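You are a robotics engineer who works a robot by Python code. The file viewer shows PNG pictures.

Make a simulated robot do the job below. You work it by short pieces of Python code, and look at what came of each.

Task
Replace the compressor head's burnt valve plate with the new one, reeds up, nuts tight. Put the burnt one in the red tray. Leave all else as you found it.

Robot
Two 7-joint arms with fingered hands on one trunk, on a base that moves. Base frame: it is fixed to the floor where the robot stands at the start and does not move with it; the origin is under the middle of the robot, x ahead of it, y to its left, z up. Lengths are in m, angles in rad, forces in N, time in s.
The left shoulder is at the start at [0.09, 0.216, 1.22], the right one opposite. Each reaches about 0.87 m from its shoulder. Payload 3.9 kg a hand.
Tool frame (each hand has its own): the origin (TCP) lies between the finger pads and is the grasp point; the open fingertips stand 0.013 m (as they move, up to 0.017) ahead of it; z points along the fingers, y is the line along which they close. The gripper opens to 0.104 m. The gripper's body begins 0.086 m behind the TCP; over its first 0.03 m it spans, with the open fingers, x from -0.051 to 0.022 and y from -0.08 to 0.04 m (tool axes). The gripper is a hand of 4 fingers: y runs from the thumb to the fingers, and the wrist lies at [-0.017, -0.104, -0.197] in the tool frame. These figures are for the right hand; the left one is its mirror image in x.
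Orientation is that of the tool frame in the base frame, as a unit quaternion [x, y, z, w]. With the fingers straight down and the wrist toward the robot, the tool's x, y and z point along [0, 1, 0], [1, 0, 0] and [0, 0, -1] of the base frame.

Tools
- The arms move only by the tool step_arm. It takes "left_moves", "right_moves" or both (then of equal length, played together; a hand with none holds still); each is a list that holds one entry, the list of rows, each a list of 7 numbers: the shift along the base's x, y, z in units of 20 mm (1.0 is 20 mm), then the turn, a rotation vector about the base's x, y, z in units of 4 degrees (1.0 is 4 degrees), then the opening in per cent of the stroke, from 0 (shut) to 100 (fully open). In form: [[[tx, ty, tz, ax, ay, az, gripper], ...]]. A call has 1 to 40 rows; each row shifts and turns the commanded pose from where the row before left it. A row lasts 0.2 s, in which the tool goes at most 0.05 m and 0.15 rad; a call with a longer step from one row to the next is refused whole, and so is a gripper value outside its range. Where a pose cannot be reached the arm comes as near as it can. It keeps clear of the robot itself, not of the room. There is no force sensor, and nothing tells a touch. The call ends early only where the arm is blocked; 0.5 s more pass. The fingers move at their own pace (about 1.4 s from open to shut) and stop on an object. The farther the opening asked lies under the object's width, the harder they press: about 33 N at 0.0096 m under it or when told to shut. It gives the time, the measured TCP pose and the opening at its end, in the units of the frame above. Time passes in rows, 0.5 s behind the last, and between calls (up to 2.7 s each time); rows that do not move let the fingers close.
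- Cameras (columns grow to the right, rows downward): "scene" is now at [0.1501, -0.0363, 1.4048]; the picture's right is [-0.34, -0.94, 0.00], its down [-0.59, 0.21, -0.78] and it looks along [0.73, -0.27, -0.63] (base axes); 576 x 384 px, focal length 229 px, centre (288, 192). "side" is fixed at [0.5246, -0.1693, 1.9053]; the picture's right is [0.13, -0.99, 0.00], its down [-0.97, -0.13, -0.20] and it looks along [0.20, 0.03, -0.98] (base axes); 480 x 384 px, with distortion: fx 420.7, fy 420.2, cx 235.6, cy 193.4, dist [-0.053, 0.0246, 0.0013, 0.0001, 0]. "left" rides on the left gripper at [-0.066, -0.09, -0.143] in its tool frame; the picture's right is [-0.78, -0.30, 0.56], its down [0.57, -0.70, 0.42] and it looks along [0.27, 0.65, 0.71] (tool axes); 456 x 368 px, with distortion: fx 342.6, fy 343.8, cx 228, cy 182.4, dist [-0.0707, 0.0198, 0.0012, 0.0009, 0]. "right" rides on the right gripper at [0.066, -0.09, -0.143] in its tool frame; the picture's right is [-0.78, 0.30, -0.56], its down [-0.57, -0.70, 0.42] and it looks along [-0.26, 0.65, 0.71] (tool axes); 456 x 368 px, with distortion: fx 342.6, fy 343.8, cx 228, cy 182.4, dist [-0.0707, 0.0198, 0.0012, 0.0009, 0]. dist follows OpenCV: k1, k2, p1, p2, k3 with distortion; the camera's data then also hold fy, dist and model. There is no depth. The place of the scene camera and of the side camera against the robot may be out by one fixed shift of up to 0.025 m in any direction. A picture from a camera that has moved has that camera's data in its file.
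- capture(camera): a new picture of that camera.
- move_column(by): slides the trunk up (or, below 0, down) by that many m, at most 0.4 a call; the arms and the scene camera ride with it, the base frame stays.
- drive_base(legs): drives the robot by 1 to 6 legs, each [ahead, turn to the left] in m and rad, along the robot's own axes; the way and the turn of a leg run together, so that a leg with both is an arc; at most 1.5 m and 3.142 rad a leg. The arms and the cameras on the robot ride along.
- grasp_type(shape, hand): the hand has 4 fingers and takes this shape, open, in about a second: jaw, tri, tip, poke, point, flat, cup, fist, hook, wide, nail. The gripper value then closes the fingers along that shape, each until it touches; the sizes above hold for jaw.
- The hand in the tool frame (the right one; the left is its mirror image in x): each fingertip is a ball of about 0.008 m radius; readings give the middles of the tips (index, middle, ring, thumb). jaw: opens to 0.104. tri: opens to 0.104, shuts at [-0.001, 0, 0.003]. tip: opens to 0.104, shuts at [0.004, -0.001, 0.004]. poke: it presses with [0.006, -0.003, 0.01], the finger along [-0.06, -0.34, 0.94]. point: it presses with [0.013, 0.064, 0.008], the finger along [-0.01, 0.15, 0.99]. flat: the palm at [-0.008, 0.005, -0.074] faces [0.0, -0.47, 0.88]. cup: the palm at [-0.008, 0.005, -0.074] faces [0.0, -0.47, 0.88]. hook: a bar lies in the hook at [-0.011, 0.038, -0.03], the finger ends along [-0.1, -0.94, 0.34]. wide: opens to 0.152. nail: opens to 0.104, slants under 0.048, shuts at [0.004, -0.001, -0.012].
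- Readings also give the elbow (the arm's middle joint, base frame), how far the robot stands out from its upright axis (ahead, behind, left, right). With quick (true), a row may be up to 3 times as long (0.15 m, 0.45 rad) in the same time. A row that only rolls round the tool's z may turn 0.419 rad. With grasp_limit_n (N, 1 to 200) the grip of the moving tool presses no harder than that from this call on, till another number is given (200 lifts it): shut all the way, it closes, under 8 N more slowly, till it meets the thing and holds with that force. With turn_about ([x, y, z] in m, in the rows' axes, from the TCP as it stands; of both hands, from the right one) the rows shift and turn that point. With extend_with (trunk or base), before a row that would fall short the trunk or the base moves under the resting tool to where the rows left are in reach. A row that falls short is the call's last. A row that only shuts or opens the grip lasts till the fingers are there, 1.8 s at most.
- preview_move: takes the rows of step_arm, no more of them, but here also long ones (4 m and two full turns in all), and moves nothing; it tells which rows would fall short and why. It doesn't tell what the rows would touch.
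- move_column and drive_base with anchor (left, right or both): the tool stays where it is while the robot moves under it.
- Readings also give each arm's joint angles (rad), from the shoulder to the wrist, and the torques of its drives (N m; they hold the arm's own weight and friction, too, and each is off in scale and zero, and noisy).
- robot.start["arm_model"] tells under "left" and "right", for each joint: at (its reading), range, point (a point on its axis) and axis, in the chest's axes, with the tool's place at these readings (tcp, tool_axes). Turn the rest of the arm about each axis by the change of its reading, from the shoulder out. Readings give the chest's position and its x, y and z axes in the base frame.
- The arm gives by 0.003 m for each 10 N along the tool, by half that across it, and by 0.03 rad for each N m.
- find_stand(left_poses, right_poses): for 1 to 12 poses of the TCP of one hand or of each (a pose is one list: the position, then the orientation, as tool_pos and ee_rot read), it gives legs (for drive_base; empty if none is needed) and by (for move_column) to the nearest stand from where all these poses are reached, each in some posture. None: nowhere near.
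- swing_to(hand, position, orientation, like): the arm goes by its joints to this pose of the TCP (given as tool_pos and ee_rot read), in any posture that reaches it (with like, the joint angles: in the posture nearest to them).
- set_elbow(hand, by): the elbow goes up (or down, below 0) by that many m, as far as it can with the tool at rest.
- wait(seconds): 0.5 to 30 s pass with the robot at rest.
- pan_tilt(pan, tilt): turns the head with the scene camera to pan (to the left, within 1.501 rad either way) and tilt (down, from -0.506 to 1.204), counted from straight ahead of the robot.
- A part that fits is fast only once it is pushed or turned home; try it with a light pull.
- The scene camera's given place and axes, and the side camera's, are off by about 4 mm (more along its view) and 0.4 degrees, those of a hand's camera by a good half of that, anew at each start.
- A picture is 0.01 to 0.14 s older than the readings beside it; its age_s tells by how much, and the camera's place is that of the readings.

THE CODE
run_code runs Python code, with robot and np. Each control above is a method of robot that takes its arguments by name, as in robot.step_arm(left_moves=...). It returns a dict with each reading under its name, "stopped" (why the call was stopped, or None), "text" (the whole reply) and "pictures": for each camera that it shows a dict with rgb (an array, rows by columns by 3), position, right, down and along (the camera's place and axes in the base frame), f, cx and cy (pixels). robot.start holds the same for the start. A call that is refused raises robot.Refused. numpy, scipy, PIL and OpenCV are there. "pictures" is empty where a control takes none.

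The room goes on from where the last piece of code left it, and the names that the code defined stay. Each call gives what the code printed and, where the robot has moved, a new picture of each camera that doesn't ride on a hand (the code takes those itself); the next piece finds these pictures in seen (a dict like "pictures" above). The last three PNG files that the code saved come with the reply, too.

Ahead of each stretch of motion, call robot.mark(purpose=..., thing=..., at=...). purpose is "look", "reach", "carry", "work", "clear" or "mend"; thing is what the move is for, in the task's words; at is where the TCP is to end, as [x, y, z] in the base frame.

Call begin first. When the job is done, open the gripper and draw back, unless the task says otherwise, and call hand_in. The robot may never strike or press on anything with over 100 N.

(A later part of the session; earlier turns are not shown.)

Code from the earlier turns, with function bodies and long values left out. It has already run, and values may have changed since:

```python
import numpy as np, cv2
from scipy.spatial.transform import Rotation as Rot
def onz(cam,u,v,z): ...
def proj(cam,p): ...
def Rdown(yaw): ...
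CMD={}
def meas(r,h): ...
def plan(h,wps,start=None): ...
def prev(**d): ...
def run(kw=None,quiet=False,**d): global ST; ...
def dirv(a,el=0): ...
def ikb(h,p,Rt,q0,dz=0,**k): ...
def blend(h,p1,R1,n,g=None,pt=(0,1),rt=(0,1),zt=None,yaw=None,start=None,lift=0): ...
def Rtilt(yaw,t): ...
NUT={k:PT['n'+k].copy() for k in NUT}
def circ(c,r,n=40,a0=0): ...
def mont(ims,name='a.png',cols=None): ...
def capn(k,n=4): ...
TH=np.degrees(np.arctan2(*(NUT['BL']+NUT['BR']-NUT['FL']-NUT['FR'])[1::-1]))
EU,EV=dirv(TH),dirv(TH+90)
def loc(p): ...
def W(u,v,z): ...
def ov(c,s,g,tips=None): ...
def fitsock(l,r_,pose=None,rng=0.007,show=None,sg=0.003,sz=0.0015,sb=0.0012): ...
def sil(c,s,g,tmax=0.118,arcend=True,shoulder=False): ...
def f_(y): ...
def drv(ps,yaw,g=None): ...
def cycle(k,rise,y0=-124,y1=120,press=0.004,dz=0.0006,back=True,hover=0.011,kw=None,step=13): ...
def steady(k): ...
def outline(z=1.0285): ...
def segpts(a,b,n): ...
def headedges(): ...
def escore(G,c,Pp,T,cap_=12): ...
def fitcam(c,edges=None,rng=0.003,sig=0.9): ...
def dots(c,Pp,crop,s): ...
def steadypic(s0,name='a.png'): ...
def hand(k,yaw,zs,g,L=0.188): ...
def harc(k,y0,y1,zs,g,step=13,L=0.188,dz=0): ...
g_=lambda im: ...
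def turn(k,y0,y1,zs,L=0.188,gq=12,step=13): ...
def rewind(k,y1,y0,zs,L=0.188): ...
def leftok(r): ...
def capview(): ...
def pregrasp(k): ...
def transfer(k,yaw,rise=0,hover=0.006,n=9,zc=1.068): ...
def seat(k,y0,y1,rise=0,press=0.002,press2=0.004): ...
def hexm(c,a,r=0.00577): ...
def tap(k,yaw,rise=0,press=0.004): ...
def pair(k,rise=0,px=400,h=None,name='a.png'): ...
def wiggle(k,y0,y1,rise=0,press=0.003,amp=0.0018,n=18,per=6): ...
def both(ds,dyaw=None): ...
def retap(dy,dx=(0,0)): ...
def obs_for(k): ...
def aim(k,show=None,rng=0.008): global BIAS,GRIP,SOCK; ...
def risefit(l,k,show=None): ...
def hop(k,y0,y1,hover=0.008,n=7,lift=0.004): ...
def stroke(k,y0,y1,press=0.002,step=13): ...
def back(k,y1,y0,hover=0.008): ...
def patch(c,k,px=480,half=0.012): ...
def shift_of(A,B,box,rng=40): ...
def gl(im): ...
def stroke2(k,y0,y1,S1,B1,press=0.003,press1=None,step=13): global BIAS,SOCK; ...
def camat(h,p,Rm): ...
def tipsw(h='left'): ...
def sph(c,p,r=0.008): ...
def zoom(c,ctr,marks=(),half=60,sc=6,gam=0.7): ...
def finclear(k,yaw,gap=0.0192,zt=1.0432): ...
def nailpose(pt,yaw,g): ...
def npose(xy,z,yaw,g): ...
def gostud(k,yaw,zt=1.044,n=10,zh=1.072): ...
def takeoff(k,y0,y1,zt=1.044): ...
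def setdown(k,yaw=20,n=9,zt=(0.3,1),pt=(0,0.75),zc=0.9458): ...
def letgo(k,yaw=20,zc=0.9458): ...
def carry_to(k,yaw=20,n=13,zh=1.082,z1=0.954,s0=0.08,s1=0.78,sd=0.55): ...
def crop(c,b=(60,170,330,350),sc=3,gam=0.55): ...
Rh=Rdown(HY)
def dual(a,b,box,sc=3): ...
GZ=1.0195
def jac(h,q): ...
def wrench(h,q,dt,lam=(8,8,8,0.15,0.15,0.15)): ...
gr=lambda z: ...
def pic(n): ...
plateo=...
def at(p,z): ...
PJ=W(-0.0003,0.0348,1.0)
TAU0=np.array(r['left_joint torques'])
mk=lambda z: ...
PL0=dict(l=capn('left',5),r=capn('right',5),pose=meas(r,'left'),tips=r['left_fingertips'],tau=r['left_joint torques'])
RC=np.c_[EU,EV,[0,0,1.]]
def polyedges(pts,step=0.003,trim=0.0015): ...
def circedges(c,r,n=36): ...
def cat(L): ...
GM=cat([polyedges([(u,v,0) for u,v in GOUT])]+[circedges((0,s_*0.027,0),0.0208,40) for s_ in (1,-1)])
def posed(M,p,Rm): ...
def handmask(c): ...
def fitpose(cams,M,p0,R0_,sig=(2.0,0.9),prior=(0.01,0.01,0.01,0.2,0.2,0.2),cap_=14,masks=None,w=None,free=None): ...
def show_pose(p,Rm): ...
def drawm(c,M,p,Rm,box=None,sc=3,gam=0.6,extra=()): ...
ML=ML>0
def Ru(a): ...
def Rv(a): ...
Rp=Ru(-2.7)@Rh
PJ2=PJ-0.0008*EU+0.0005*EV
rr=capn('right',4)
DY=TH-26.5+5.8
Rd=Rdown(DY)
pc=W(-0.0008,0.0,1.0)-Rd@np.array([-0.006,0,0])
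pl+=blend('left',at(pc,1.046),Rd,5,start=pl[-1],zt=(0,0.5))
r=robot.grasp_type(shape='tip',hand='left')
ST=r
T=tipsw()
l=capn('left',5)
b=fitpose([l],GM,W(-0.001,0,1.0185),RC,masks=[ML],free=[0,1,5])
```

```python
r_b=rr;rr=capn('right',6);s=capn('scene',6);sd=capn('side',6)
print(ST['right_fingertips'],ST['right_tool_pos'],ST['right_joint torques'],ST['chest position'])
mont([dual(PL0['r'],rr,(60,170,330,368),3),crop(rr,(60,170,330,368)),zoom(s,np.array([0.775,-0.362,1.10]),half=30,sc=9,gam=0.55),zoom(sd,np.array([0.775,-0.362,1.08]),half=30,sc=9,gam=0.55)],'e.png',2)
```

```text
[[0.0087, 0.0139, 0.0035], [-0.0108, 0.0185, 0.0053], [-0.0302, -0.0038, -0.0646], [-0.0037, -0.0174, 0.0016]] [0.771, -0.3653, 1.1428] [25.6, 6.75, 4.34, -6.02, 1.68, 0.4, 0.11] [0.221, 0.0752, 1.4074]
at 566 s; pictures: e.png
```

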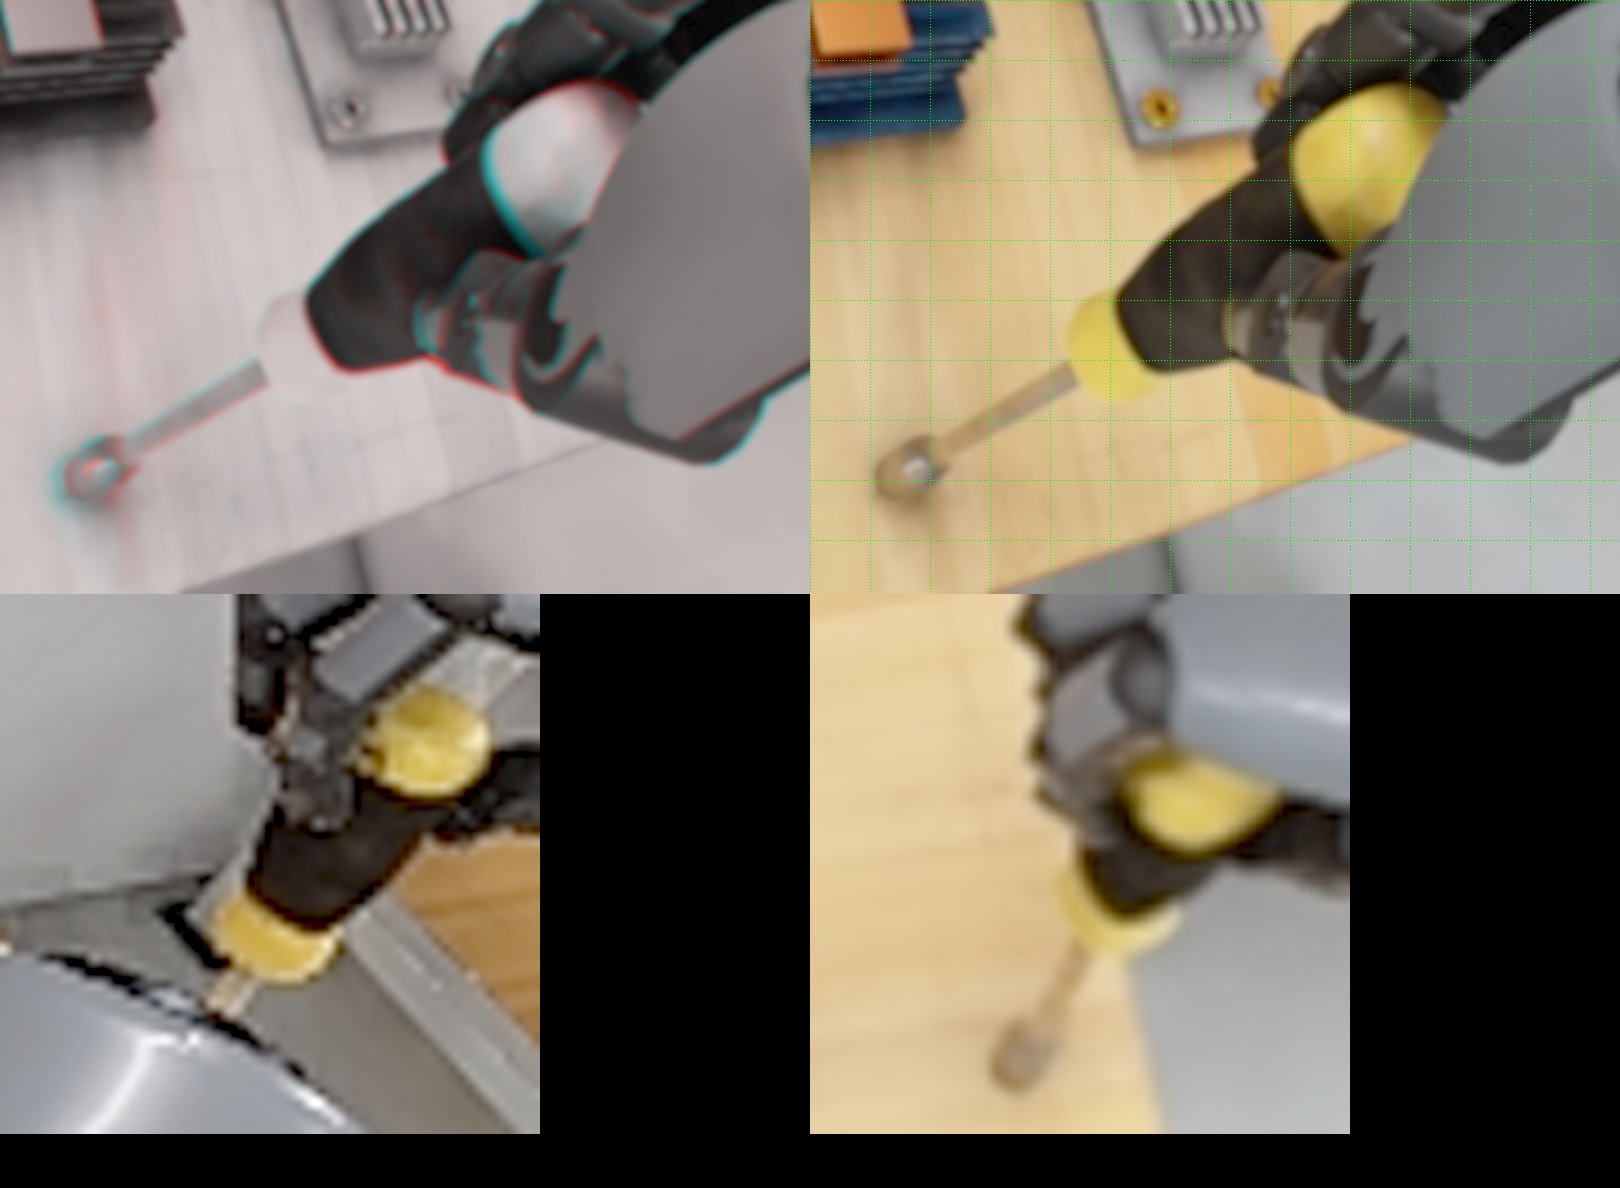

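```python
def Rho(al,up=True):
    z=dirv(al);x=np.array([0,0,1.0 if up else -1.0]);return np.c_[x,np.cross(z,x),z]
ql=np.array(ST['left_joint angles']);qr=np.array(ST['right_joint angles'])
def path_ok(h,q,poses):
    worst=0;qs=[];jump=0
    for p,Rm,g in poses:
        q2,e=ikb(h,p,Rm,q,iters=25);jump=max(jump,np.abs(q2-q).max());q=q2;worst=max(worst,e);qs.append(q)
    return q,worst,jump
for xy in ((0.76,-0.10),(0.78,0.0),(0.74,-0.2)):
    for al in (-90,-70,-50,-30,-10,10):
        pt=np.r_[xy,1.22]
        p1=blend('left',pt-0.06*dirv(al),Rho(al),30,yaw=np.radians(0)+(al-90-DY))
        q,e,j=path_ok('left',ql,p1+plan('left',[dict(p=pt,n=3)],start=p1[-1]))
        p2=blend('left',np.array([0.73,0.43,1.0]),Rdown(-72),24,start=(pt,Rho(al),0),yaw=-72-(al-90))
        q2,e2,j2=path_ok('left',q,p2)
        print(xy,al,np.round(q,2),round(e,3),round(j,2),'|',np.round(q2,2),round(e2,3),round(j2,2))
```

```text
(0.76, -0.1) -90 [ 0.68  0.89 -0.9   1.31 -0.37  1.33 -0.26] 0.0 0.24 | [-0.6   1.04  0.31  1.37 -1.22  1.16  1.5 ] 0.0 0.34
(0.76, -0.1) -70 [ 0.3   0.76 -0.48  1.6  -0.74  0.99 -0.04] 0.0 0.34 | [-0.58  1.    0.34  1.37 -1.28  1.2   1.51] 0.0 0.15
(0.76, -0.1) -50 [ 1.32  1.33 -1.75  1.87 -2.11 -0.63  2.  ] 0.0 0.54 | [-1.12  2.54 -0.29  1.45 -1.96 -1.02  2.97] 0.347 1.09
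(0.76, -0.1) -30 [ 0.56  1.19 -1.05  2.01 -1.45 -0.36  1.  ] 0.0 0.15 | [-1.12  2.54 -0.29  1.45 -1.96 -1.02  2.97] 0.347 0.41
(0.76, -0.1) -10 [ 0.45  0.92 -1.08  2.09 -0.9  -0.79  0.19] 0.0 0.2 | [-1.12  2.54 -0.29  1.45 -1.96 -1.02  2.97] 0.347 0.5
(0.76, -0.1) 10 [ 0.51  0.65 -1.15  1.99 -0.86 -1.25  0.02] 0.0 0.29 | [-0.61  1.06  0.29  1.37 -1.19  1.14  1.49] 0.153 1.05
(0.78, 0.0) -90 [ 0.61  1.11 -0.93  1.33 -0.24  1.5  -0.37] 0.0 0.35 | [-0.13  1.89 -1.08  1.63  0.26  0.7   0.71] 0.0 0.13
(0.78, 0.0) -70 [ 0.15  0.91 -0.33  1.6  -0.61  1.17 -0.11] 0.0 0.69 | [-0.56  0.97  0.37  1.37 -1.32  1.23  1.52] 0.0 0.16
(0.78, 0.0) -50 [ 1.25  1.59 -1.74  1.91 -2.37 -0.78  2.23] 0.0 0.44 | [-1.12  2.54 -0.29  1.45 -1.96 -1.02  2.97] 0.347 0.51
(0.78, 0.0) -30 [ 0.54  1.57 -1.05  2.08 -1.88 -0.49  1.63] 0.0 0.2 | [-1.12  2.54 -0.29  1.45 -1.96 -1.02  2.97] 0.347 0.28
(0.78, 0.0) -10 [ 0.25  1.3  -0.92  2.19 -1.11 -0.66  0.59] 0.0 0.19 | [-1.12  2.54 -0.29  1.45 -1.96 -1.02  2.97] 0.347 0.34
(0.78, 0.0) 10 [ 0.17  0.87 -0.88  2.18 -0.94 -1.01  0.04] 0.0 0.29 | [-0.59  1.02  0.32  1.37 -1.25  1.18  1.51] 0.528 0.96
(0.74, -0.2) -90 [ 0.85  0.71 -1.06  1.22 -0.31  1.18 -0.28] 0.0 0.21 | [-0.14  1.89 -1.06  1.63  0.26  0.7   0.71] 0.0 0.33
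(0.74, -0.2) -70 [ 0.52  0.67 -0.73  1.52 -0.67  0.77 -0.09] 0.0 0.21 | [-0.6   1.04  0.31  1.37 -1.22  1.16  1.5 ] 0.0 0.2
(0.74, -0.2) -50 [ 0.3   0.53 -0.58  1.72 -1.16  0.44  0.22] 0.0 0.31 | [-0.58  1.01  0.33  1.37 -1.27  1.19  1.51] 0.0 0.23
(0.74, -0.2) -30 [ 0.71  0.85 -1.19  1.88 -1.04 -0.45  0.48] 0.0 0.15 | [-1.12  2.54 -0.29  1.45 -1.96 -1.02  2.97] 0.347 0.97
(0.74, -0.2) -10 [ 0.66  0.61 -1.22  1.87 -0.81 -0.92  0.09] 0.0 0.18 | [-1.12  2.54 -0.29  1.45 -1.96 -1.02  2.97] 0.347 0.8
(0.74, -0.2) 10 [ 0.98  0.46 -1.49  1.74 -0.58 -1.5   0.23] 0.0 0.19 | [-0.53  0.82  0.51  1.76  1.56 -1.35 -1.23] 0.0 0.49
at 566 s; pictures: none, as the robot has not moved
```

```python
pm,Rm=meas(ST,'right')
ps=onz(rr,(900-810)/3+60,474/3+170,0.945);print(ps,Rm.T@(ps-pm))
sk=Rm.T@(ps-pm);SOCK=np.array([sk[0],sk[1],0.201]);GRIP=np.array([-0.004,0.0,0.004])
BIAS=pm-CMD['right'][0];print(SOCK,BIAS)
DSP=np.array([0.80,0.315,0.9555])
for xy in ((0.79,-0.27),(0.78,-0.22),(0.77,-0.30)):
    for al in (-90,-75,-60):
        pt=np.r_[xy,1.19]
        p1=blend('left',pt-0.06*dirv(al),Rho(al,False),18,zt=(0,0.6))
        q,e,j=path_ok('left',ql,p1+plan('left',[dict(p=pt,n=3)],start=p1[-1]))
        p2=blend('left',DSP+[0,0,0.05],Rdown(-72),24,start=(pt,Rho(al,False),0),yaw=-72-(al+90))
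        q2,e2,j2=path_ok('left',q,p2)
        pr_=drv(np.r_[xy,1.19-0.146],66);qq,ee=ikb('right',pr_[0]+BIAS,pr_[1],qr)
        print(xy,al,np.round(q,2),round(e,3),round(j,2),'|',np.round(q2,2),round(e2,3),round(j2,2),'| r',round(ee,3))
```

```text
[ 0.7621 -0.3747  0.945 ] [ 0.0074 -0.0249  0.1965]
[ 0.0074 -0.0249  0.201 ] [ 0.0004  0.0027 -0.011 ]
(0.79, -0.27) -90 [ 0.22 -0.12 -0.43  1.51 -0.1  -0.19  1.66] 0.0 0.15 | [ 0.35  1.72 -1.25  1.58 -0.18  0.57  1.22] 0.0 0.54 | r 0.0
(0.79, -0.27) -75 [ 0.08 -0.37 -0.15  1.4  -1.01 -0.02  2.02] 0.148 0.15 | [-0.32  1.16  0.08  1.78  1.67 -0.99 -0.96] 0.044 0.43 | r 0.0
(0.79, -0.27) -60 [ 0.3  -0.12 -0.59  1.28 -1.5  -0.71  2.97] 0.057 0.18 | [-0.32  1.19  0.06  1.78  1.69 -0.97 -0.96] 0.029 0.39 | r 0.0
(0.78, -0.22) -90 [ 0.11 -0.01 -0.46  1.71  0.02 -0.23  1.59] 0.0 0.14 | [ 0.34  1.72 -1.25  1.58 -0.18  0.57  1.22] 0.0 0.56 | r 0.0
(0.78, -0.22) -75 [-0.05 -0.37 -0.32  1.57 -0.89 -0.09  2.06] 0.021 0.16 | [-0.32  1.14  0.09  1.78  1.65 -1.   -0.95] 0.0 0.72 | r 0.0
(0.78, -0.22) -60 [ 0.13 -0.06 -0.58  1.48 -1.49 -0.65  2.97] 0.031 0.18 | [-0.32  1.17  0.07  1.78  1.68 -0.98 -0.96] 0.004 0.49 | r 0.0
(0.77, -0.3) -90 [ 0.23 -0.22 -0.43  1.43 -0.29 -0.15  1.76] 0.0 0.15 | [-0.32  1.14  0.09  1.78  1.65 -1.   -0.95] 0.0 0.58 | r 0.0
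(0.77, -0.3) -75 [ 0.27 -0.14 -0.51  1.29 -1.53 -0.37  2.97] 0.05 0.34 | [-0.32  1.19  0.06  1.78  1.69 -0.96 -0.96] 0.0 0.45 | r 0.0
(0.77, -0.3) -60 [ 0.36 -0.16 -0.65  1.19 -1.49 -0.79  2.97] 0.068 0.17 | [-0.32  1.21  0.05  1.78  1.71 -0.95 -0.96] 0.042 0.35 | r 0.0
at 566 s; pictures: none, as the robot has not moved
```

```python
DSP=np.array([0.80,0.212,0.9555]);DPY=20
for xy,z in (((0.78,-0.20),1.19),((0.77,-0.12),1.19),((0.77,-0.20),1.26),((0.80,-0.10),1.14)):
    for al in (-125,-110,-95):
        pt=np.r_[xy,z]
        p1=blend('left',pt-0.06*dirv(al),Rho(al,False),18,zt=(0,0.6))
        q,e,j=path_ok('left',ql,p1+plan('left',[dict(p=pt,n=3)],start=p1[-1]))
        p2=blend('left',DSP+[0,0,0.05],Rdown(DPY),20,start=(pt,Rho(al,False),0))
        q2,e2,j2=path_ok('left',q,p2)
        print(xy,z,al,np.round(q,2),round(e,3),round(j,2),'|',np.round(q2,2),round(e2,3),round(j2,2))
```

```text
(0.78, -0.2) 1.19 -125 [ 0.39  0.27 -0.22  1.56  1.65 -0.81  0.4 ] 0.0 0.37 | [-0.13  0.88 -0.41  2.06  0.07 -1.39  1.45] 0.0 0.11
(0.78, -0.2) 1.19 -110 [ 0.41  0.63 -0.72  1.77  1.14 -0.07  1.18] 0.0 0.16 | [-0.11  0.93 -0.45  2.07  0.1  -1.39  1.5 ] 0.0 0.09
(0.78, -0.2) 1.19 -95 [ 0.13  0.17 -0.49  1.78  0.3  -0.24  1.49] 0.0 0.14 | [-0.15  0.8  -0.37  2.05  0.03 -1.4   1.39] 0.0 0.09
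(0.77, -0.12) 1.19 -125 [ 0.21  0.33 -0.09  1.74  1.69 -0.94  0.41] 0.0 0.42 | [-0.14  0.82 -0.38  2.06  0.04 -1.4   1.41] 0.0 0.12
(0.77, -0.12) 1.19 -110 [ 0.41  1.01 -0.86  1.96  1.3   0.16  1.23] 0.0 0.25 | [-0.1   0.97 -0.47  2.07  0.12 -1.38  1.54] 0.0 0.17
(0.77, -0.12) 1.19 -95 [-0.02  0.4  -0.46  1.99  0.42 -0.2   1.51] 0.0 0.14 | [-0.13  0.87 -0.41  2.06  0.07 -1.39  1.45] 0.0 0.08
(0.77, -0.2) 1.26 -125 [ 0.42  0.4  -0.29  1.75  1.58 -0.72  0.67] 0.0 0.28 | [-0.1   0.98 -0.48  2.07  0.12 -1.38  1.55] 0.0 0.09
(0.77, -0.2) 1.26 -110 [ 0.35  0.52 -0.54  1.92  0.89 -0.32  1.35] 0.0 0.13 | [-0.1   0.98 -0.48  2.07  0.12 -1.38  1.55] 0.0 0.07
(0.77, -0.2) 1.26 -95 [ 0.16  0.16 -0.47  1.94  0.2  -0.42  1.6 ] 0.0 0.13 | [-0.14  0.83 -0.39  2.06  0.05 -1.4   1.42] 0.0 0.07
(0.8, -0.1) 1.14 -125 [ 0.27  0.28  0.01  1.5   1.74 -1.07  0.22] 0.0 0.45 | [-0.16  0.74 -0.34  2.05 -0.   -1.41  1.34] 0.0 0.13
(0.8, -0.1) 1.14 -110 [ 0.59  1.04 -1.18  1.74  1.1   0.43  1.51] 0.0 0.27 | [-0.1   0.98 -0.48  2.07  0.12 -1.38  1.54] 0.0 0.27
(0.8, -0.1) 1.14 -95 [ 0.04  0.53 -0.51  1.84  0.64 -0.02  1.41] 0.0 0.15 | [-0.14  0.84 -0.39  2.06  0.05 -1.4   1.42] 0.0 0.09
at 566 s; pictures: none, as the robot has not moved
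```

```python
HOXY=np.array([0.77,-0.22]);HOZ=1.24;AL=-92;Rl=Rho(AL,False)
LW=0.082
pre=np.r_[HOXY,HOZ]-0.075*dirv(AL)
n=17
pl=blend('left',pre,Rl,n,zt=(0,0.7),rt=(0.1,1))
pR,RR,_=drv(np.r_[HOXY,HOZ-(0.228-LW)],66)
prr=blend('right',pR,RR,n,pt=(0.3,1),zt=(0,0.75))
for x in prr[::2]: print(np.round(loc(x[0]+x[1]@SOCK+BIAS),3),end=' ')
r=prev(left=pl,right=prr)
if 'every row' in r['text']:
    robot.mark(purpose='carry',thing='nut driver',at=[float(x) for x in pR])
    r=run(left=pl,right=prr)
    r=robot.grasp_type(shape='tri',hand='left');ST=r;CMD['left'][2]=100
    print(r['right_fingertips'],r['right_width'])
    l=capn('left',3);rr=capn('right',3);s=capn('scene',3)
    pm,Rm=meas(ST,'right');ax_=Rm@(SOCK-GRIP);ax_/=np.linalg.norm(ax_);ps=pm+Rm@SOCK
    mk=[np.array([ps,ps-0.228*ax_])]+[circ(ps-d_*ax_,rad) for d_,rad in ((0,0.0073),(0.125,0.012),(0.146,0.012),(0.228,0.01))]
    mont([zoom(l,ps-0.13*ax_,mk,half=150,sc=3),zoom(s,ps-0.13*ax_,mk,half=75,sc=6)],'a.png')
```

```text
[ 0.008 -0.197  0.946] [ 0.009 -0.197  0.967] [ 0.011 -0.196  0.996] [ 0.018 -0.182  1.027] [ 0.029 -0.157  1.057] [ 0.041 -0.127  1.081] [ 0.054 -0.096  1.094] [ 0.064 -0.071  1.094] [ 0.07  -0.056  1.094] every row is in reach
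left fingertips at the last pose, as now bent (base frame): [[0.831, -0.15, 1.252], [0.77, -0.099, 1.229], [0.768, -0.09, 1.21], [0.713, -0.144, 1.24]]
right fingertips at the last pose, as now bent (base frame): [[0.765, -0.203, 1.294], [0.785, -0.207, 1.294], [0.786, -0.241, 1.361], [0.763, -0.236, 1.292]]
left p [ 0.7733 -0.1447  1.2401] err mm [0.7 0.3 0.1] rot err deg [-0.12 -0.11 -0.06] w 0.0913 
   q [0.133, 0.525, -0.581, 1.915, -0.445, -0.22, 2.517] tau [6.87, 2.7, 2.67, 8.89, -0.65, 0.59, -0.12]
right p [ 0.7676 -0.2201  1.2969] err mm [  2.    1.3 -10.7] rot err deg [-0.27  0.16  0.63] w 0.013 
   q [1.868, 0.93, -2.032, 1.264, -0.164, 0.976, 1.618] tau [23.03, 5.77, 7.23, -5.06, 1.68, -0.02, 0.12]
[[0.0087, 0.0139, 0.0035], [-0.0103, 0.018, 0.0051], [-0.0302, -0.0038, -0.0646], [-0.0022, -0.0167, 0.0023]] 0.013
at 574 s; pictures: scene, side, a.png
```

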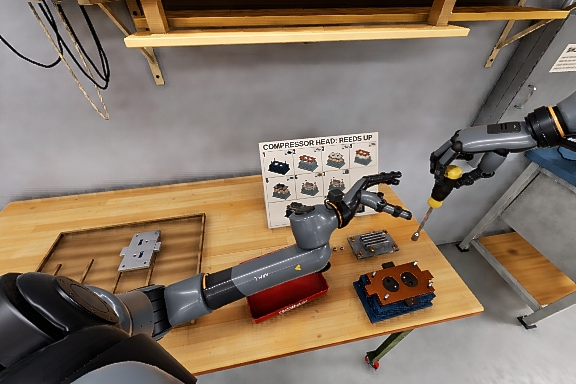

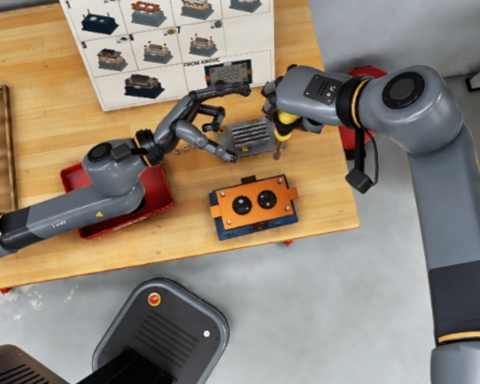

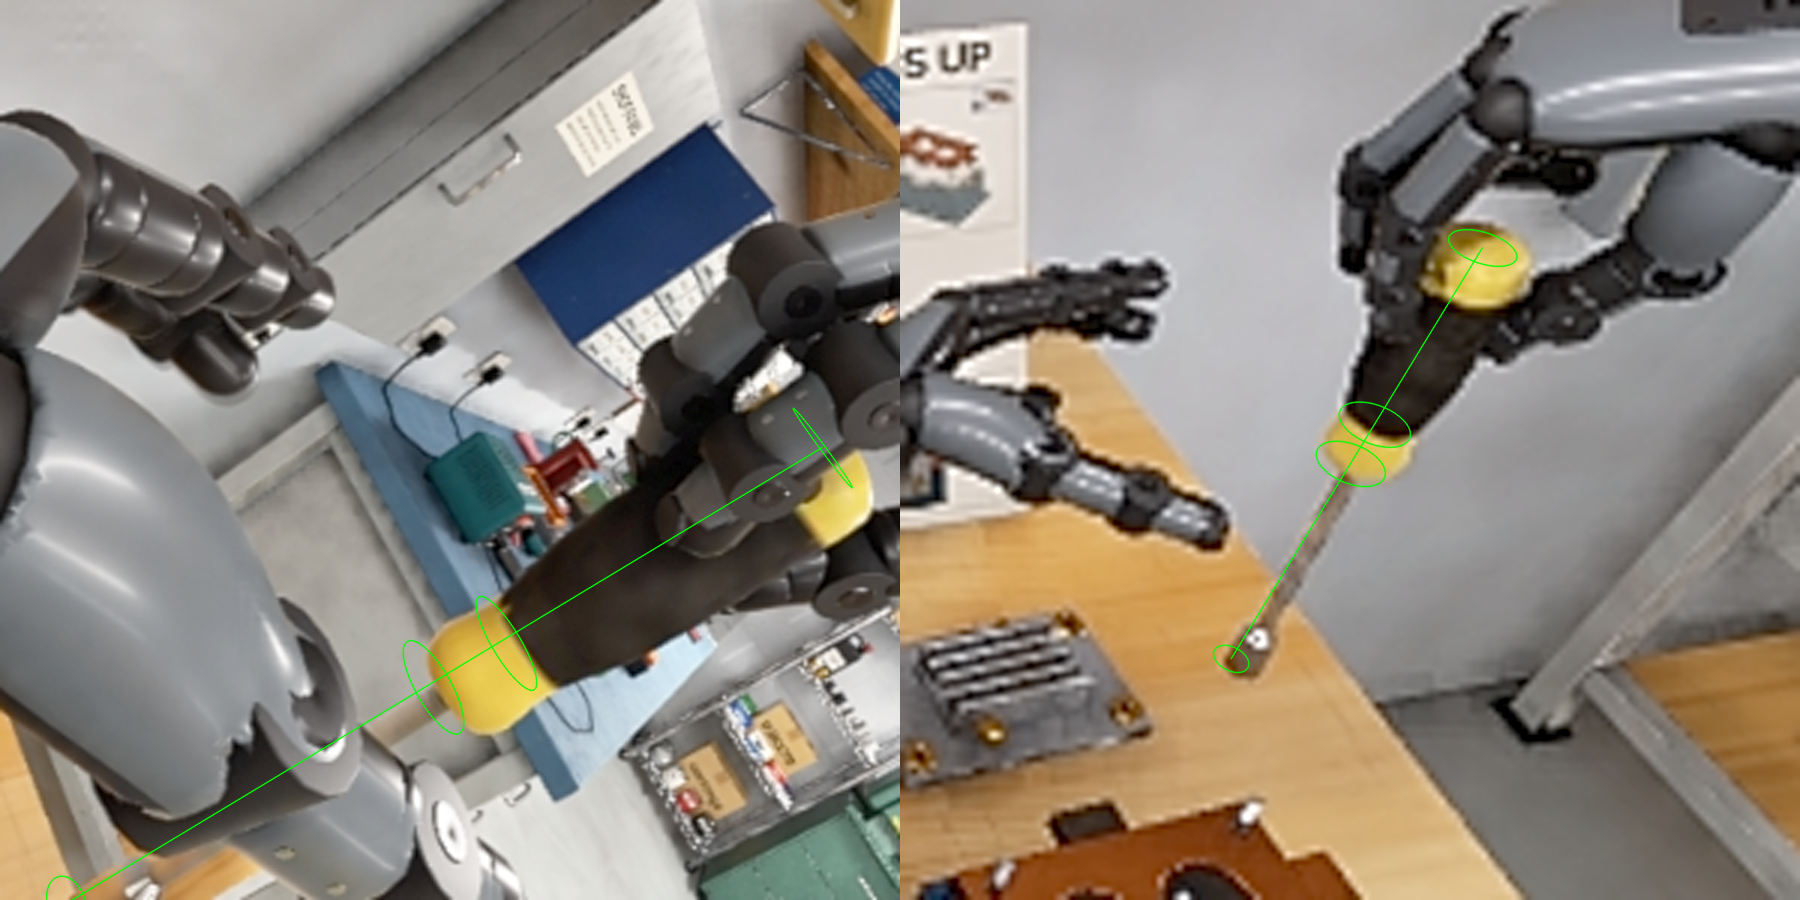

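```python
HOL=np.array([0.768,-0.2205,1.247])
pl=plan('left',[dict(p=HOL,g=58,n=5)])+[(HOL,Rl,0)]
robot.mark(purpose='reach',thing='nut driver',at=[float(x) for x in HOL])
r=run(dict(grasp_limit_n=25),left=pl)
r=run(left=[(HOL,Rl,0)]*2)
print(r['left_fingertips'],r['left_width'],r['right_fingertips'],r['right_width'])
l=capn('left',3);s=capn('scene',3)
mont([zoom(l,HOL,half=110,sc=4,gam=0.55),zoom(s,HOL,half=55,sc=8,gam=0.6)],'a.png')
```

```text
left p [ 0.7689 -0.2216  1.2466] err mm [ 0.9 -1.1 -0.4] rot err deg [-0.12 -0.23  0.05] w 0.0207 
   q [0.276, 0.34, -0.651, 1.765, -0.503, -0.297, 2.492] tau [7.64, 1.37, 2.8, 8.14, -0.53, 0.21, -0.11]
left p [ 0.7688 -0.2215  1.2464] err mm [ 0.8 -1.  -0.6] rot err deg [-0.12 -0.23  0.05] w 0.0204 
   q [0.276, 0.339, -0.651, 1.765, -0.504, -0.298, 2.492] tau [6.89, 0.72, 2.7, 8.51, -0.53, 0.21, -0.06]
[[-0.0091, 0.0202, 0.0037], [0.0117, 0.0187, 0.0035], [0.0292, -0.005, -0.0642], [0.0002, -0.0175, 0.0014]] 0.0204 [[0.0078, 0.0153, 0.0036], [-0.0103, 0.018, 0.0051], [-0.0302, -0.0038, -0.0646], [-0.0022, -0.0175, 0.002]] 0.013
at 579 s; pictures: scene, side, a.png
```

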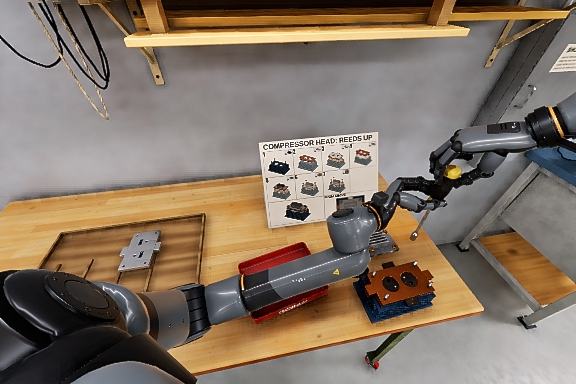

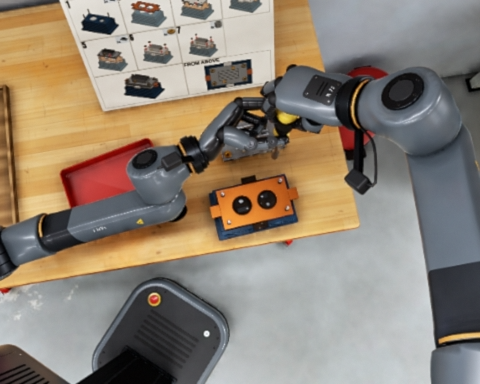

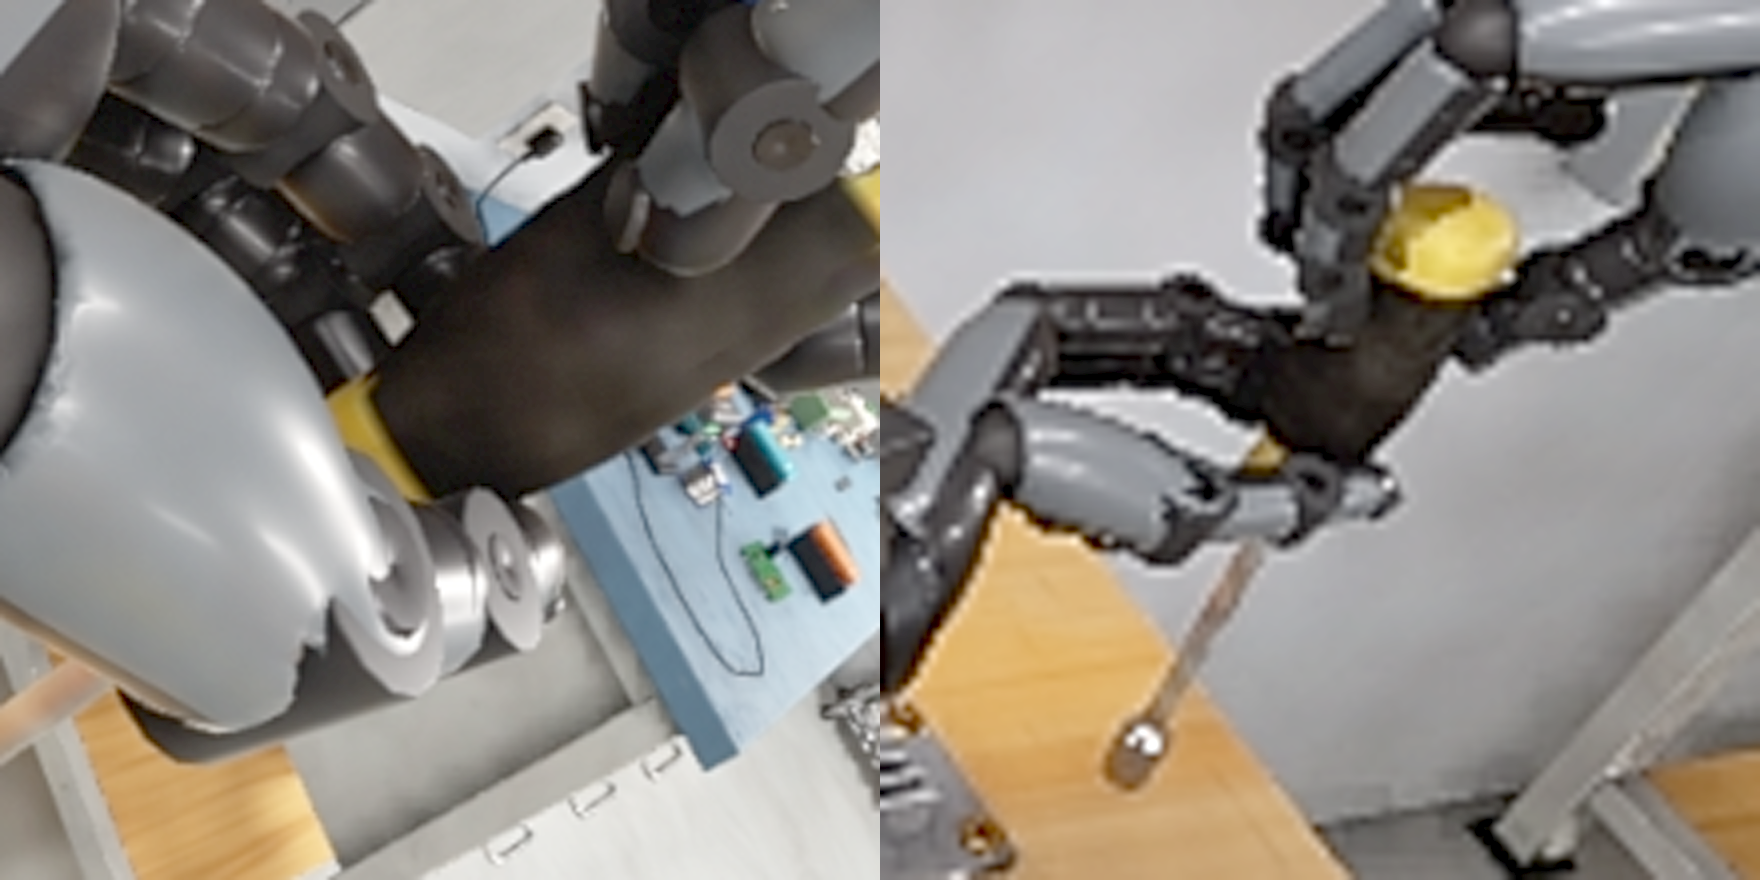

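```python
pr0,Rr0,_=CMD['right']
RV=np.array([0.745,-0.375,1.10]);RVR=Rtilt(80,12)
c=camat('right',RV,RVR);print(np.round(loc(c['position']),3),np.round(proj(c,np.array([NUT[k_] for k_ in ('FL','BL','BR','FR')]))).astype(int).tolist(),ikb('right',RV,RVR,np.array(ST['right_joint angles'])))
robot.mark(purpose='clear',thing='nut driver',at=[float(x) for x in RV])
r=run(right=[(pr0,Rr0,55)]+[(pr0+Rr0@[0,0,-z],Rr0,55) for z in (0.012,0.032,0.05)],quiet=True)
print(r['left_fingertips'],r['left_width'])
l=capn('left',3);s=capn('scene',3);DRVL=dict(l=l,pose=meas(r,'left'))
mont([zoom(l,HOL,half=110,sc=4,gam=0.55),zoom(s,HOL,half=55,sc=8,gam=0.6)],'a.png')
DG=DSP.copy()
pl=blend('left',DG+[0,0,0.016],Rdown(DPY),22,pt=(0,0.8),zt=(0.35,1),rt=(0.1,0.8))+[(DG+[0,0,z],Rdown(DPY),0) for z in (0.009,0.004,0.001)]
prr=blend('right',RV-BIAS,RVR,16,g=20,pt=(0,0.7),zt=(0.3,1));prr=[(a,b,55 if i<5 else 20) for i,(a,b,c) in enumerate(prr)]
for x in pl[::2]: print(np.round(loc(x[0]+x[1]@[0.153,0,0.003]),3),end=' ')
r=prev(left=pl,right=prr)
```

```text
[-0.128 -0.262  1.222] [[113, 40], [165, 63], [185, 147], [122, 129]] (array([ 1.3801,  0.5454, -2.5356,  0.3649,  0.5967,  1.5989,  0.9055]), np.float64(0.08467670465733795))
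[[-0.0091, 0.0202, 0.0037], [0.0117, 0.0187, 0.0035], [0.0292, -0.005, -0.0642], [-0.0001, -0.0158, 0.0019]] 0.0204
[ 0.071 -0.048  1.094] [ 0.088 -0.01   1.094] [0.114 0.059 1.096] [0.144 0.145 1.105] [0.175 0.238 1.112] [0.203 0.326 1.107] [0.225 0.399 1.096] [0.242 0.452 1.077] [0.252 0.484 1.049] [0.254 0.49  1.009] [0.254 0.49  0.978] [0.254 0.49  0.962] [0.254 0.49  0.954] right hand would fall short: row 14, 15, 16 (row 14: joint 3 at its end (1 is at the shoulder); short by 0.02 m and 0.017 rad; the last pose is in reach with the trunk moved by -0.05 m; with extend_with the robot looks for a place from which the rows are in reach)
left fingertips at the last pose, as now bent (base frame): [[0.822, 0.211, 0.953], [0.813, 0.229, 0.953], [0.785, 0.239, 1.021], [0.785, 0.207, 0.955]]
right fingertips at the last pose, as now bent (base frame): [[0.742, -0.337, 1.103], [0.763, -0.341, 1.103], [0.772, -0.398, 1.151], [0.74, -0.411, 1.089]]
at 582 s; pictures: scene, side, a.png
```

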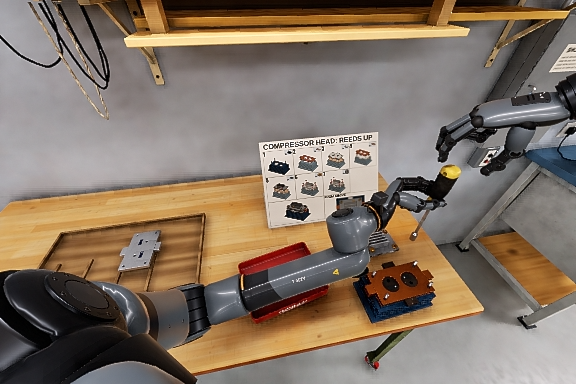

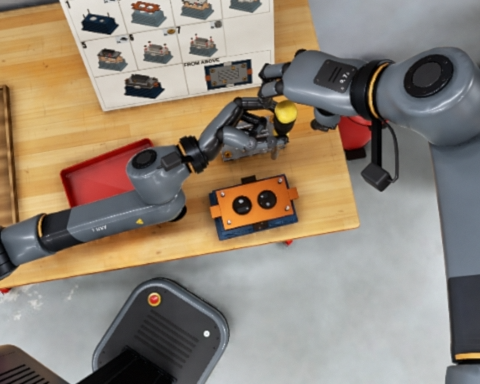

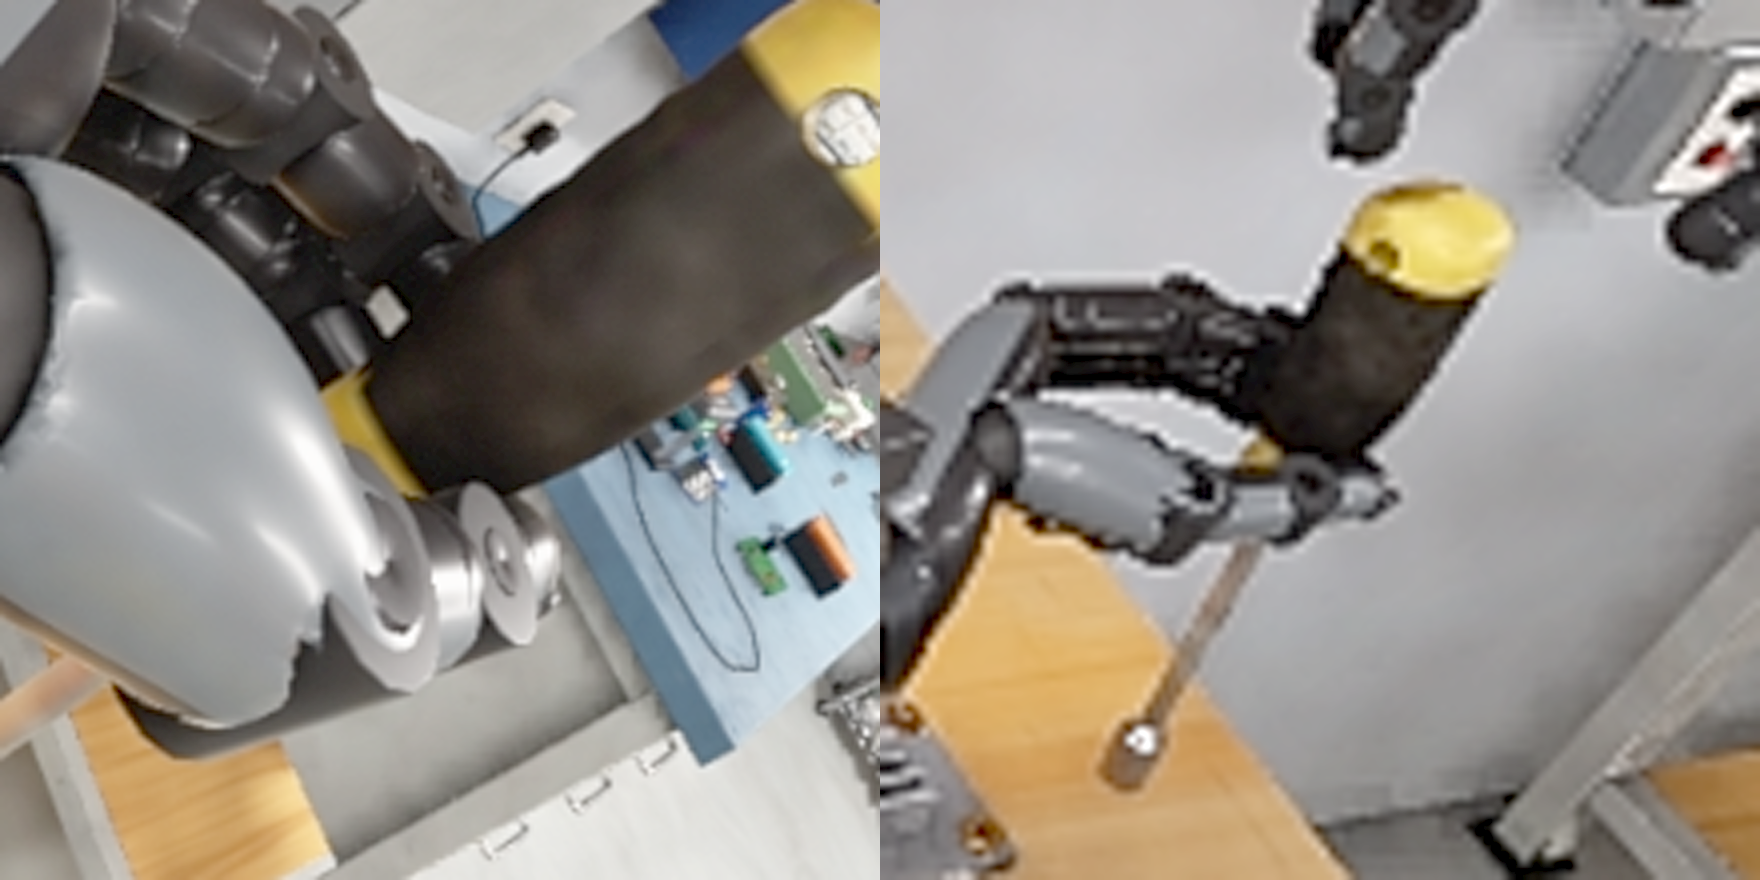

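```python
RV=np.array([0.755,-0.352,1.12]);RVR=Rdown(68)
c=camat('right',RV,RVR);print(np.round(loc(c['position']),3),np.round(proj(c,np.array([NUT[k_] for k_ in ('FL','BL','BR','FR')]))).astype(int).tolist(),ikb('right',RV,RVR,np.array(ST['right_joint angles'])))
prr=blend('right',RV-BIAS,RVR,16,g=20,pt=(0,0.7),zt=(0.3,1));prr=[(a,b,55 if i<5 else 20) for i,(a,b,c) in enumerate(prr)]
r=prev(left=pl,right=prr)
if 'every row' in r['text']:
    robot.mark(purpose='carry',thing='nut driver',at=[float(x) for x in DG])
    r=run(left=pl,right=prr);print(r['left_fingertips'],r['left_width'])
    l=capn('left',3);s=capn('scene',3)
    mont([g_(cv2.resize(l['rgb'],None,fx=2,fy=2,interpolation=cv2.INTER_CUBIC)),zoom(s,DG,half=60,sc=6,gam=0.7)],'a.png')
```

```text
[-0.104 -0.197  1.265] [[55, 13], [122, 28], [153, 140], [79, 139]] (array([ 1.3044,  0.7558, -1.5895,  0.6812, -0.6264,  1.254 ,  1.4425]), np.float64(5.925239096871557e-07))
every row is in reach
left fingertips at the last pose, as now bent (base frame): [[0.822, 0.211, 0.953], [0.813, 0.229, 0.953], [0.785, 0.239, 1.021], [0.785, 0.207, 0.955]]
right fingertips at the last pose, as now bent (base frame): [[0.76, -0.314, 1.116], [0.78, -0.322, 1.116], [0.781, -0.37, 1.174], [0.742, -0.388, 1.117]]
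left p [0.7996 0.2129 0.9568] err mm [-0.4  0.9  0.3] rot err deg [ 0.07  0.09 -0.05] w 0.0199 
   q [0.269, 1.3, -1.066, 2.004, 0.213, -1.185, 1.991] tau [5.7, 8.72, 4.3, 4.05, -1.06, -0.31, -0.01]
right p [ 0.7562 -0.3534  1.1206] err mm [  1.6   1.3 -10.4] rot err deg [-0.02 -0.11  0.21] w 0.0198 
   q [1.511, 0.744, -2.145, 0.766, -0.099, 1.157, 1.283] tau [24.31, 6.75, 4.48, -5.52, 1.4, 0.33, 0.12]
[[-0.0092, 0.0188, 0.0035], [0.0117, 0.0187, 0.0035], [0.0292, -0.005, -0.0642], [0.0004, -0.0149, 0.0017]] 0.0199
at 588 s; pictures: scene, side, a.png
```

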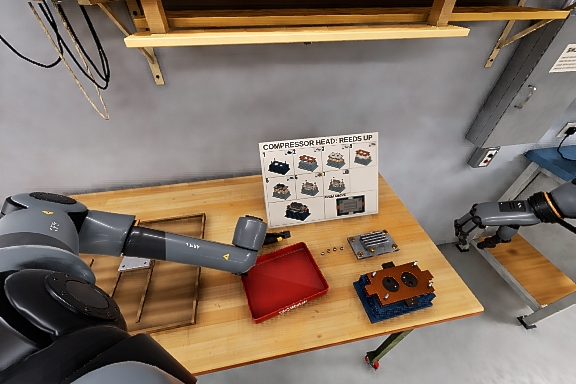

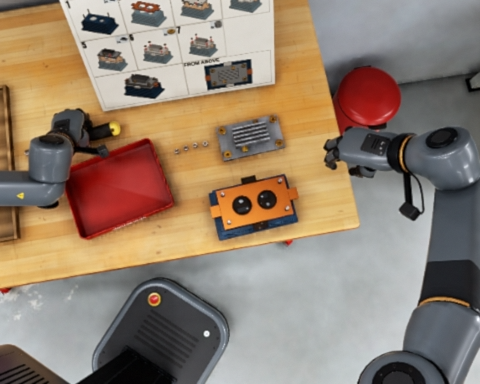

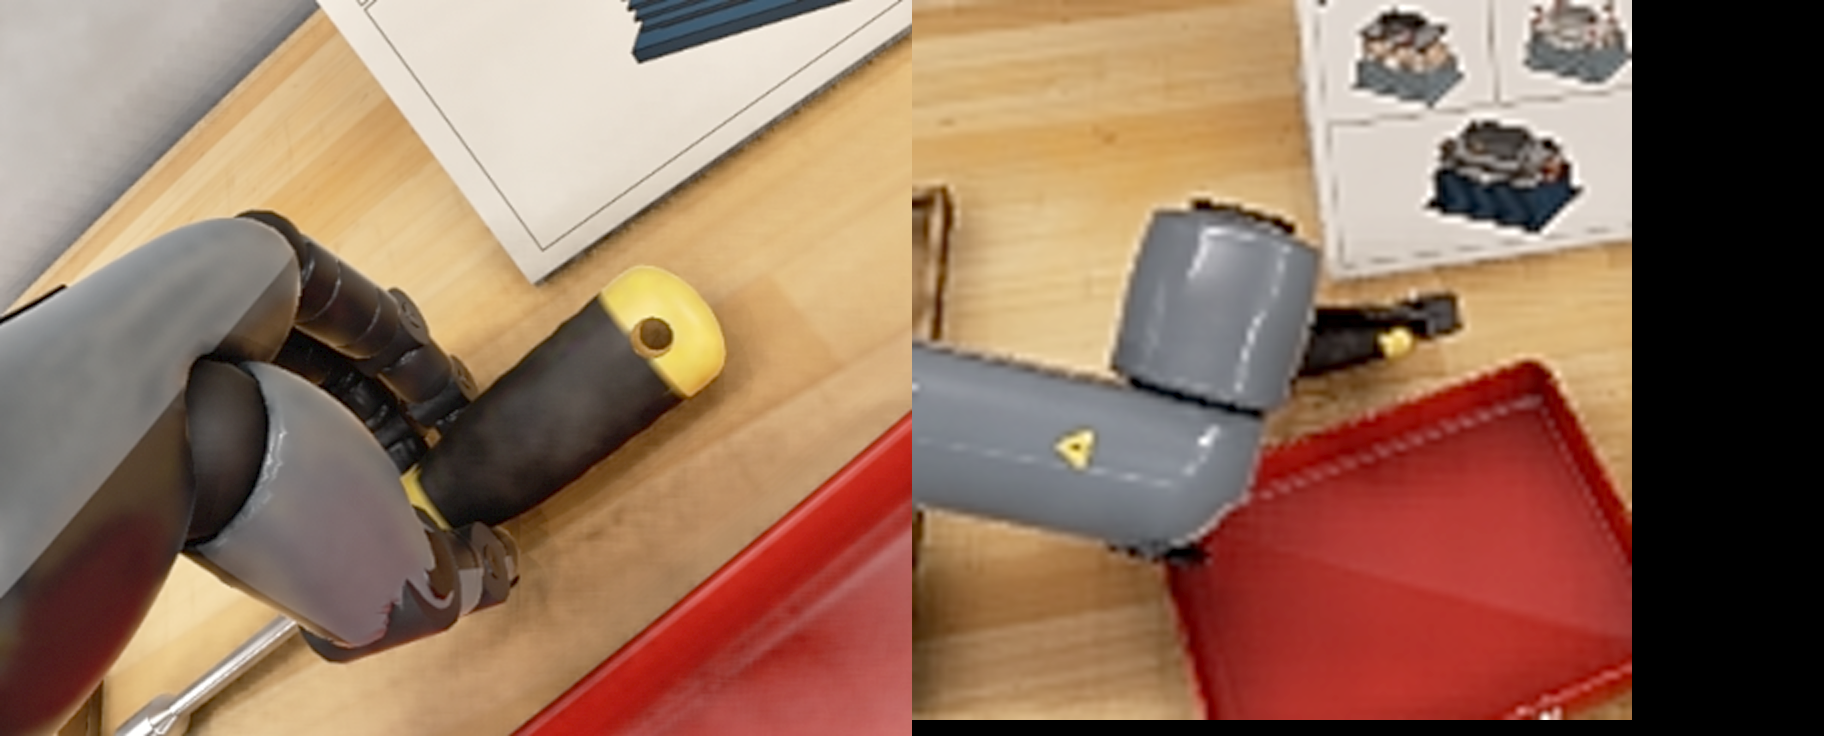

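```python
Rq=Rdown(DPY)
r=run(left=[(DG+[0,0,z],Rq,0) for z in (-0.001,-0.0025)])
robot.mark(purpose='clear',thing='nut driver',at=[float(x) for x in DG+[0,0,0.04]])
r=run(left=[(DG+[0,0,-0.002],Rq,44)]+[(DG+[0,0,z],Rq,44) for z in (0.008,0.03)],quiet=True)
l=capn('left',3);DRVREST=dict(l=l,pose=meas(r,'left'))
ims=[g_(cv2.resize(l['rgb'],None,fx=2,fy=2,interpolation=cv2.INTER_CUBIC))]
pl=blend('left',at(pc,1.046),Rd,15,g=100,pt=(0.1,1),zt=(0,0.5),lift=0.03);pl=[(a,b,44 if i<2 else 100) for i,(a,b,c) in enumerate(pl)]
for x in pl: print(np.round(loc(x[0]),3),end=' ')
mont(ims,'a.png')
```

```text
left p [0.7997 0.2125 0.9518] err mm [-0.3  0.5 -1.2] rot err deg [ 0.07  0.09 -0.05] w 0.0206 
   q [0.267, 1.292, -1.068, 1.99, 0.208, -1.18, 1.991] tau [5.82, 8.14, 4.28, 4.04, -1.0, -0.32, -0.03]
[0.252 0.337 0.996] [0.248 0.332 1.01 ] [0.236 0.317 1.025] [0.221 0.296 1.041] [0.202 0.271 1.055] [0.18  0.243 1.066] [0.157 0.212 1.074] [0.133 0.179 1.076] [0.108 0.147 1.075] [0.084 0.115 1.072] [0.062 0.086 1.068] [0.041 0.059 1.064] [0.024 0.036 1.058] [0.01  0.018 1.052] [0.001 0.006 1.046]
at 591 s; pictures: scene, side, a.png
```

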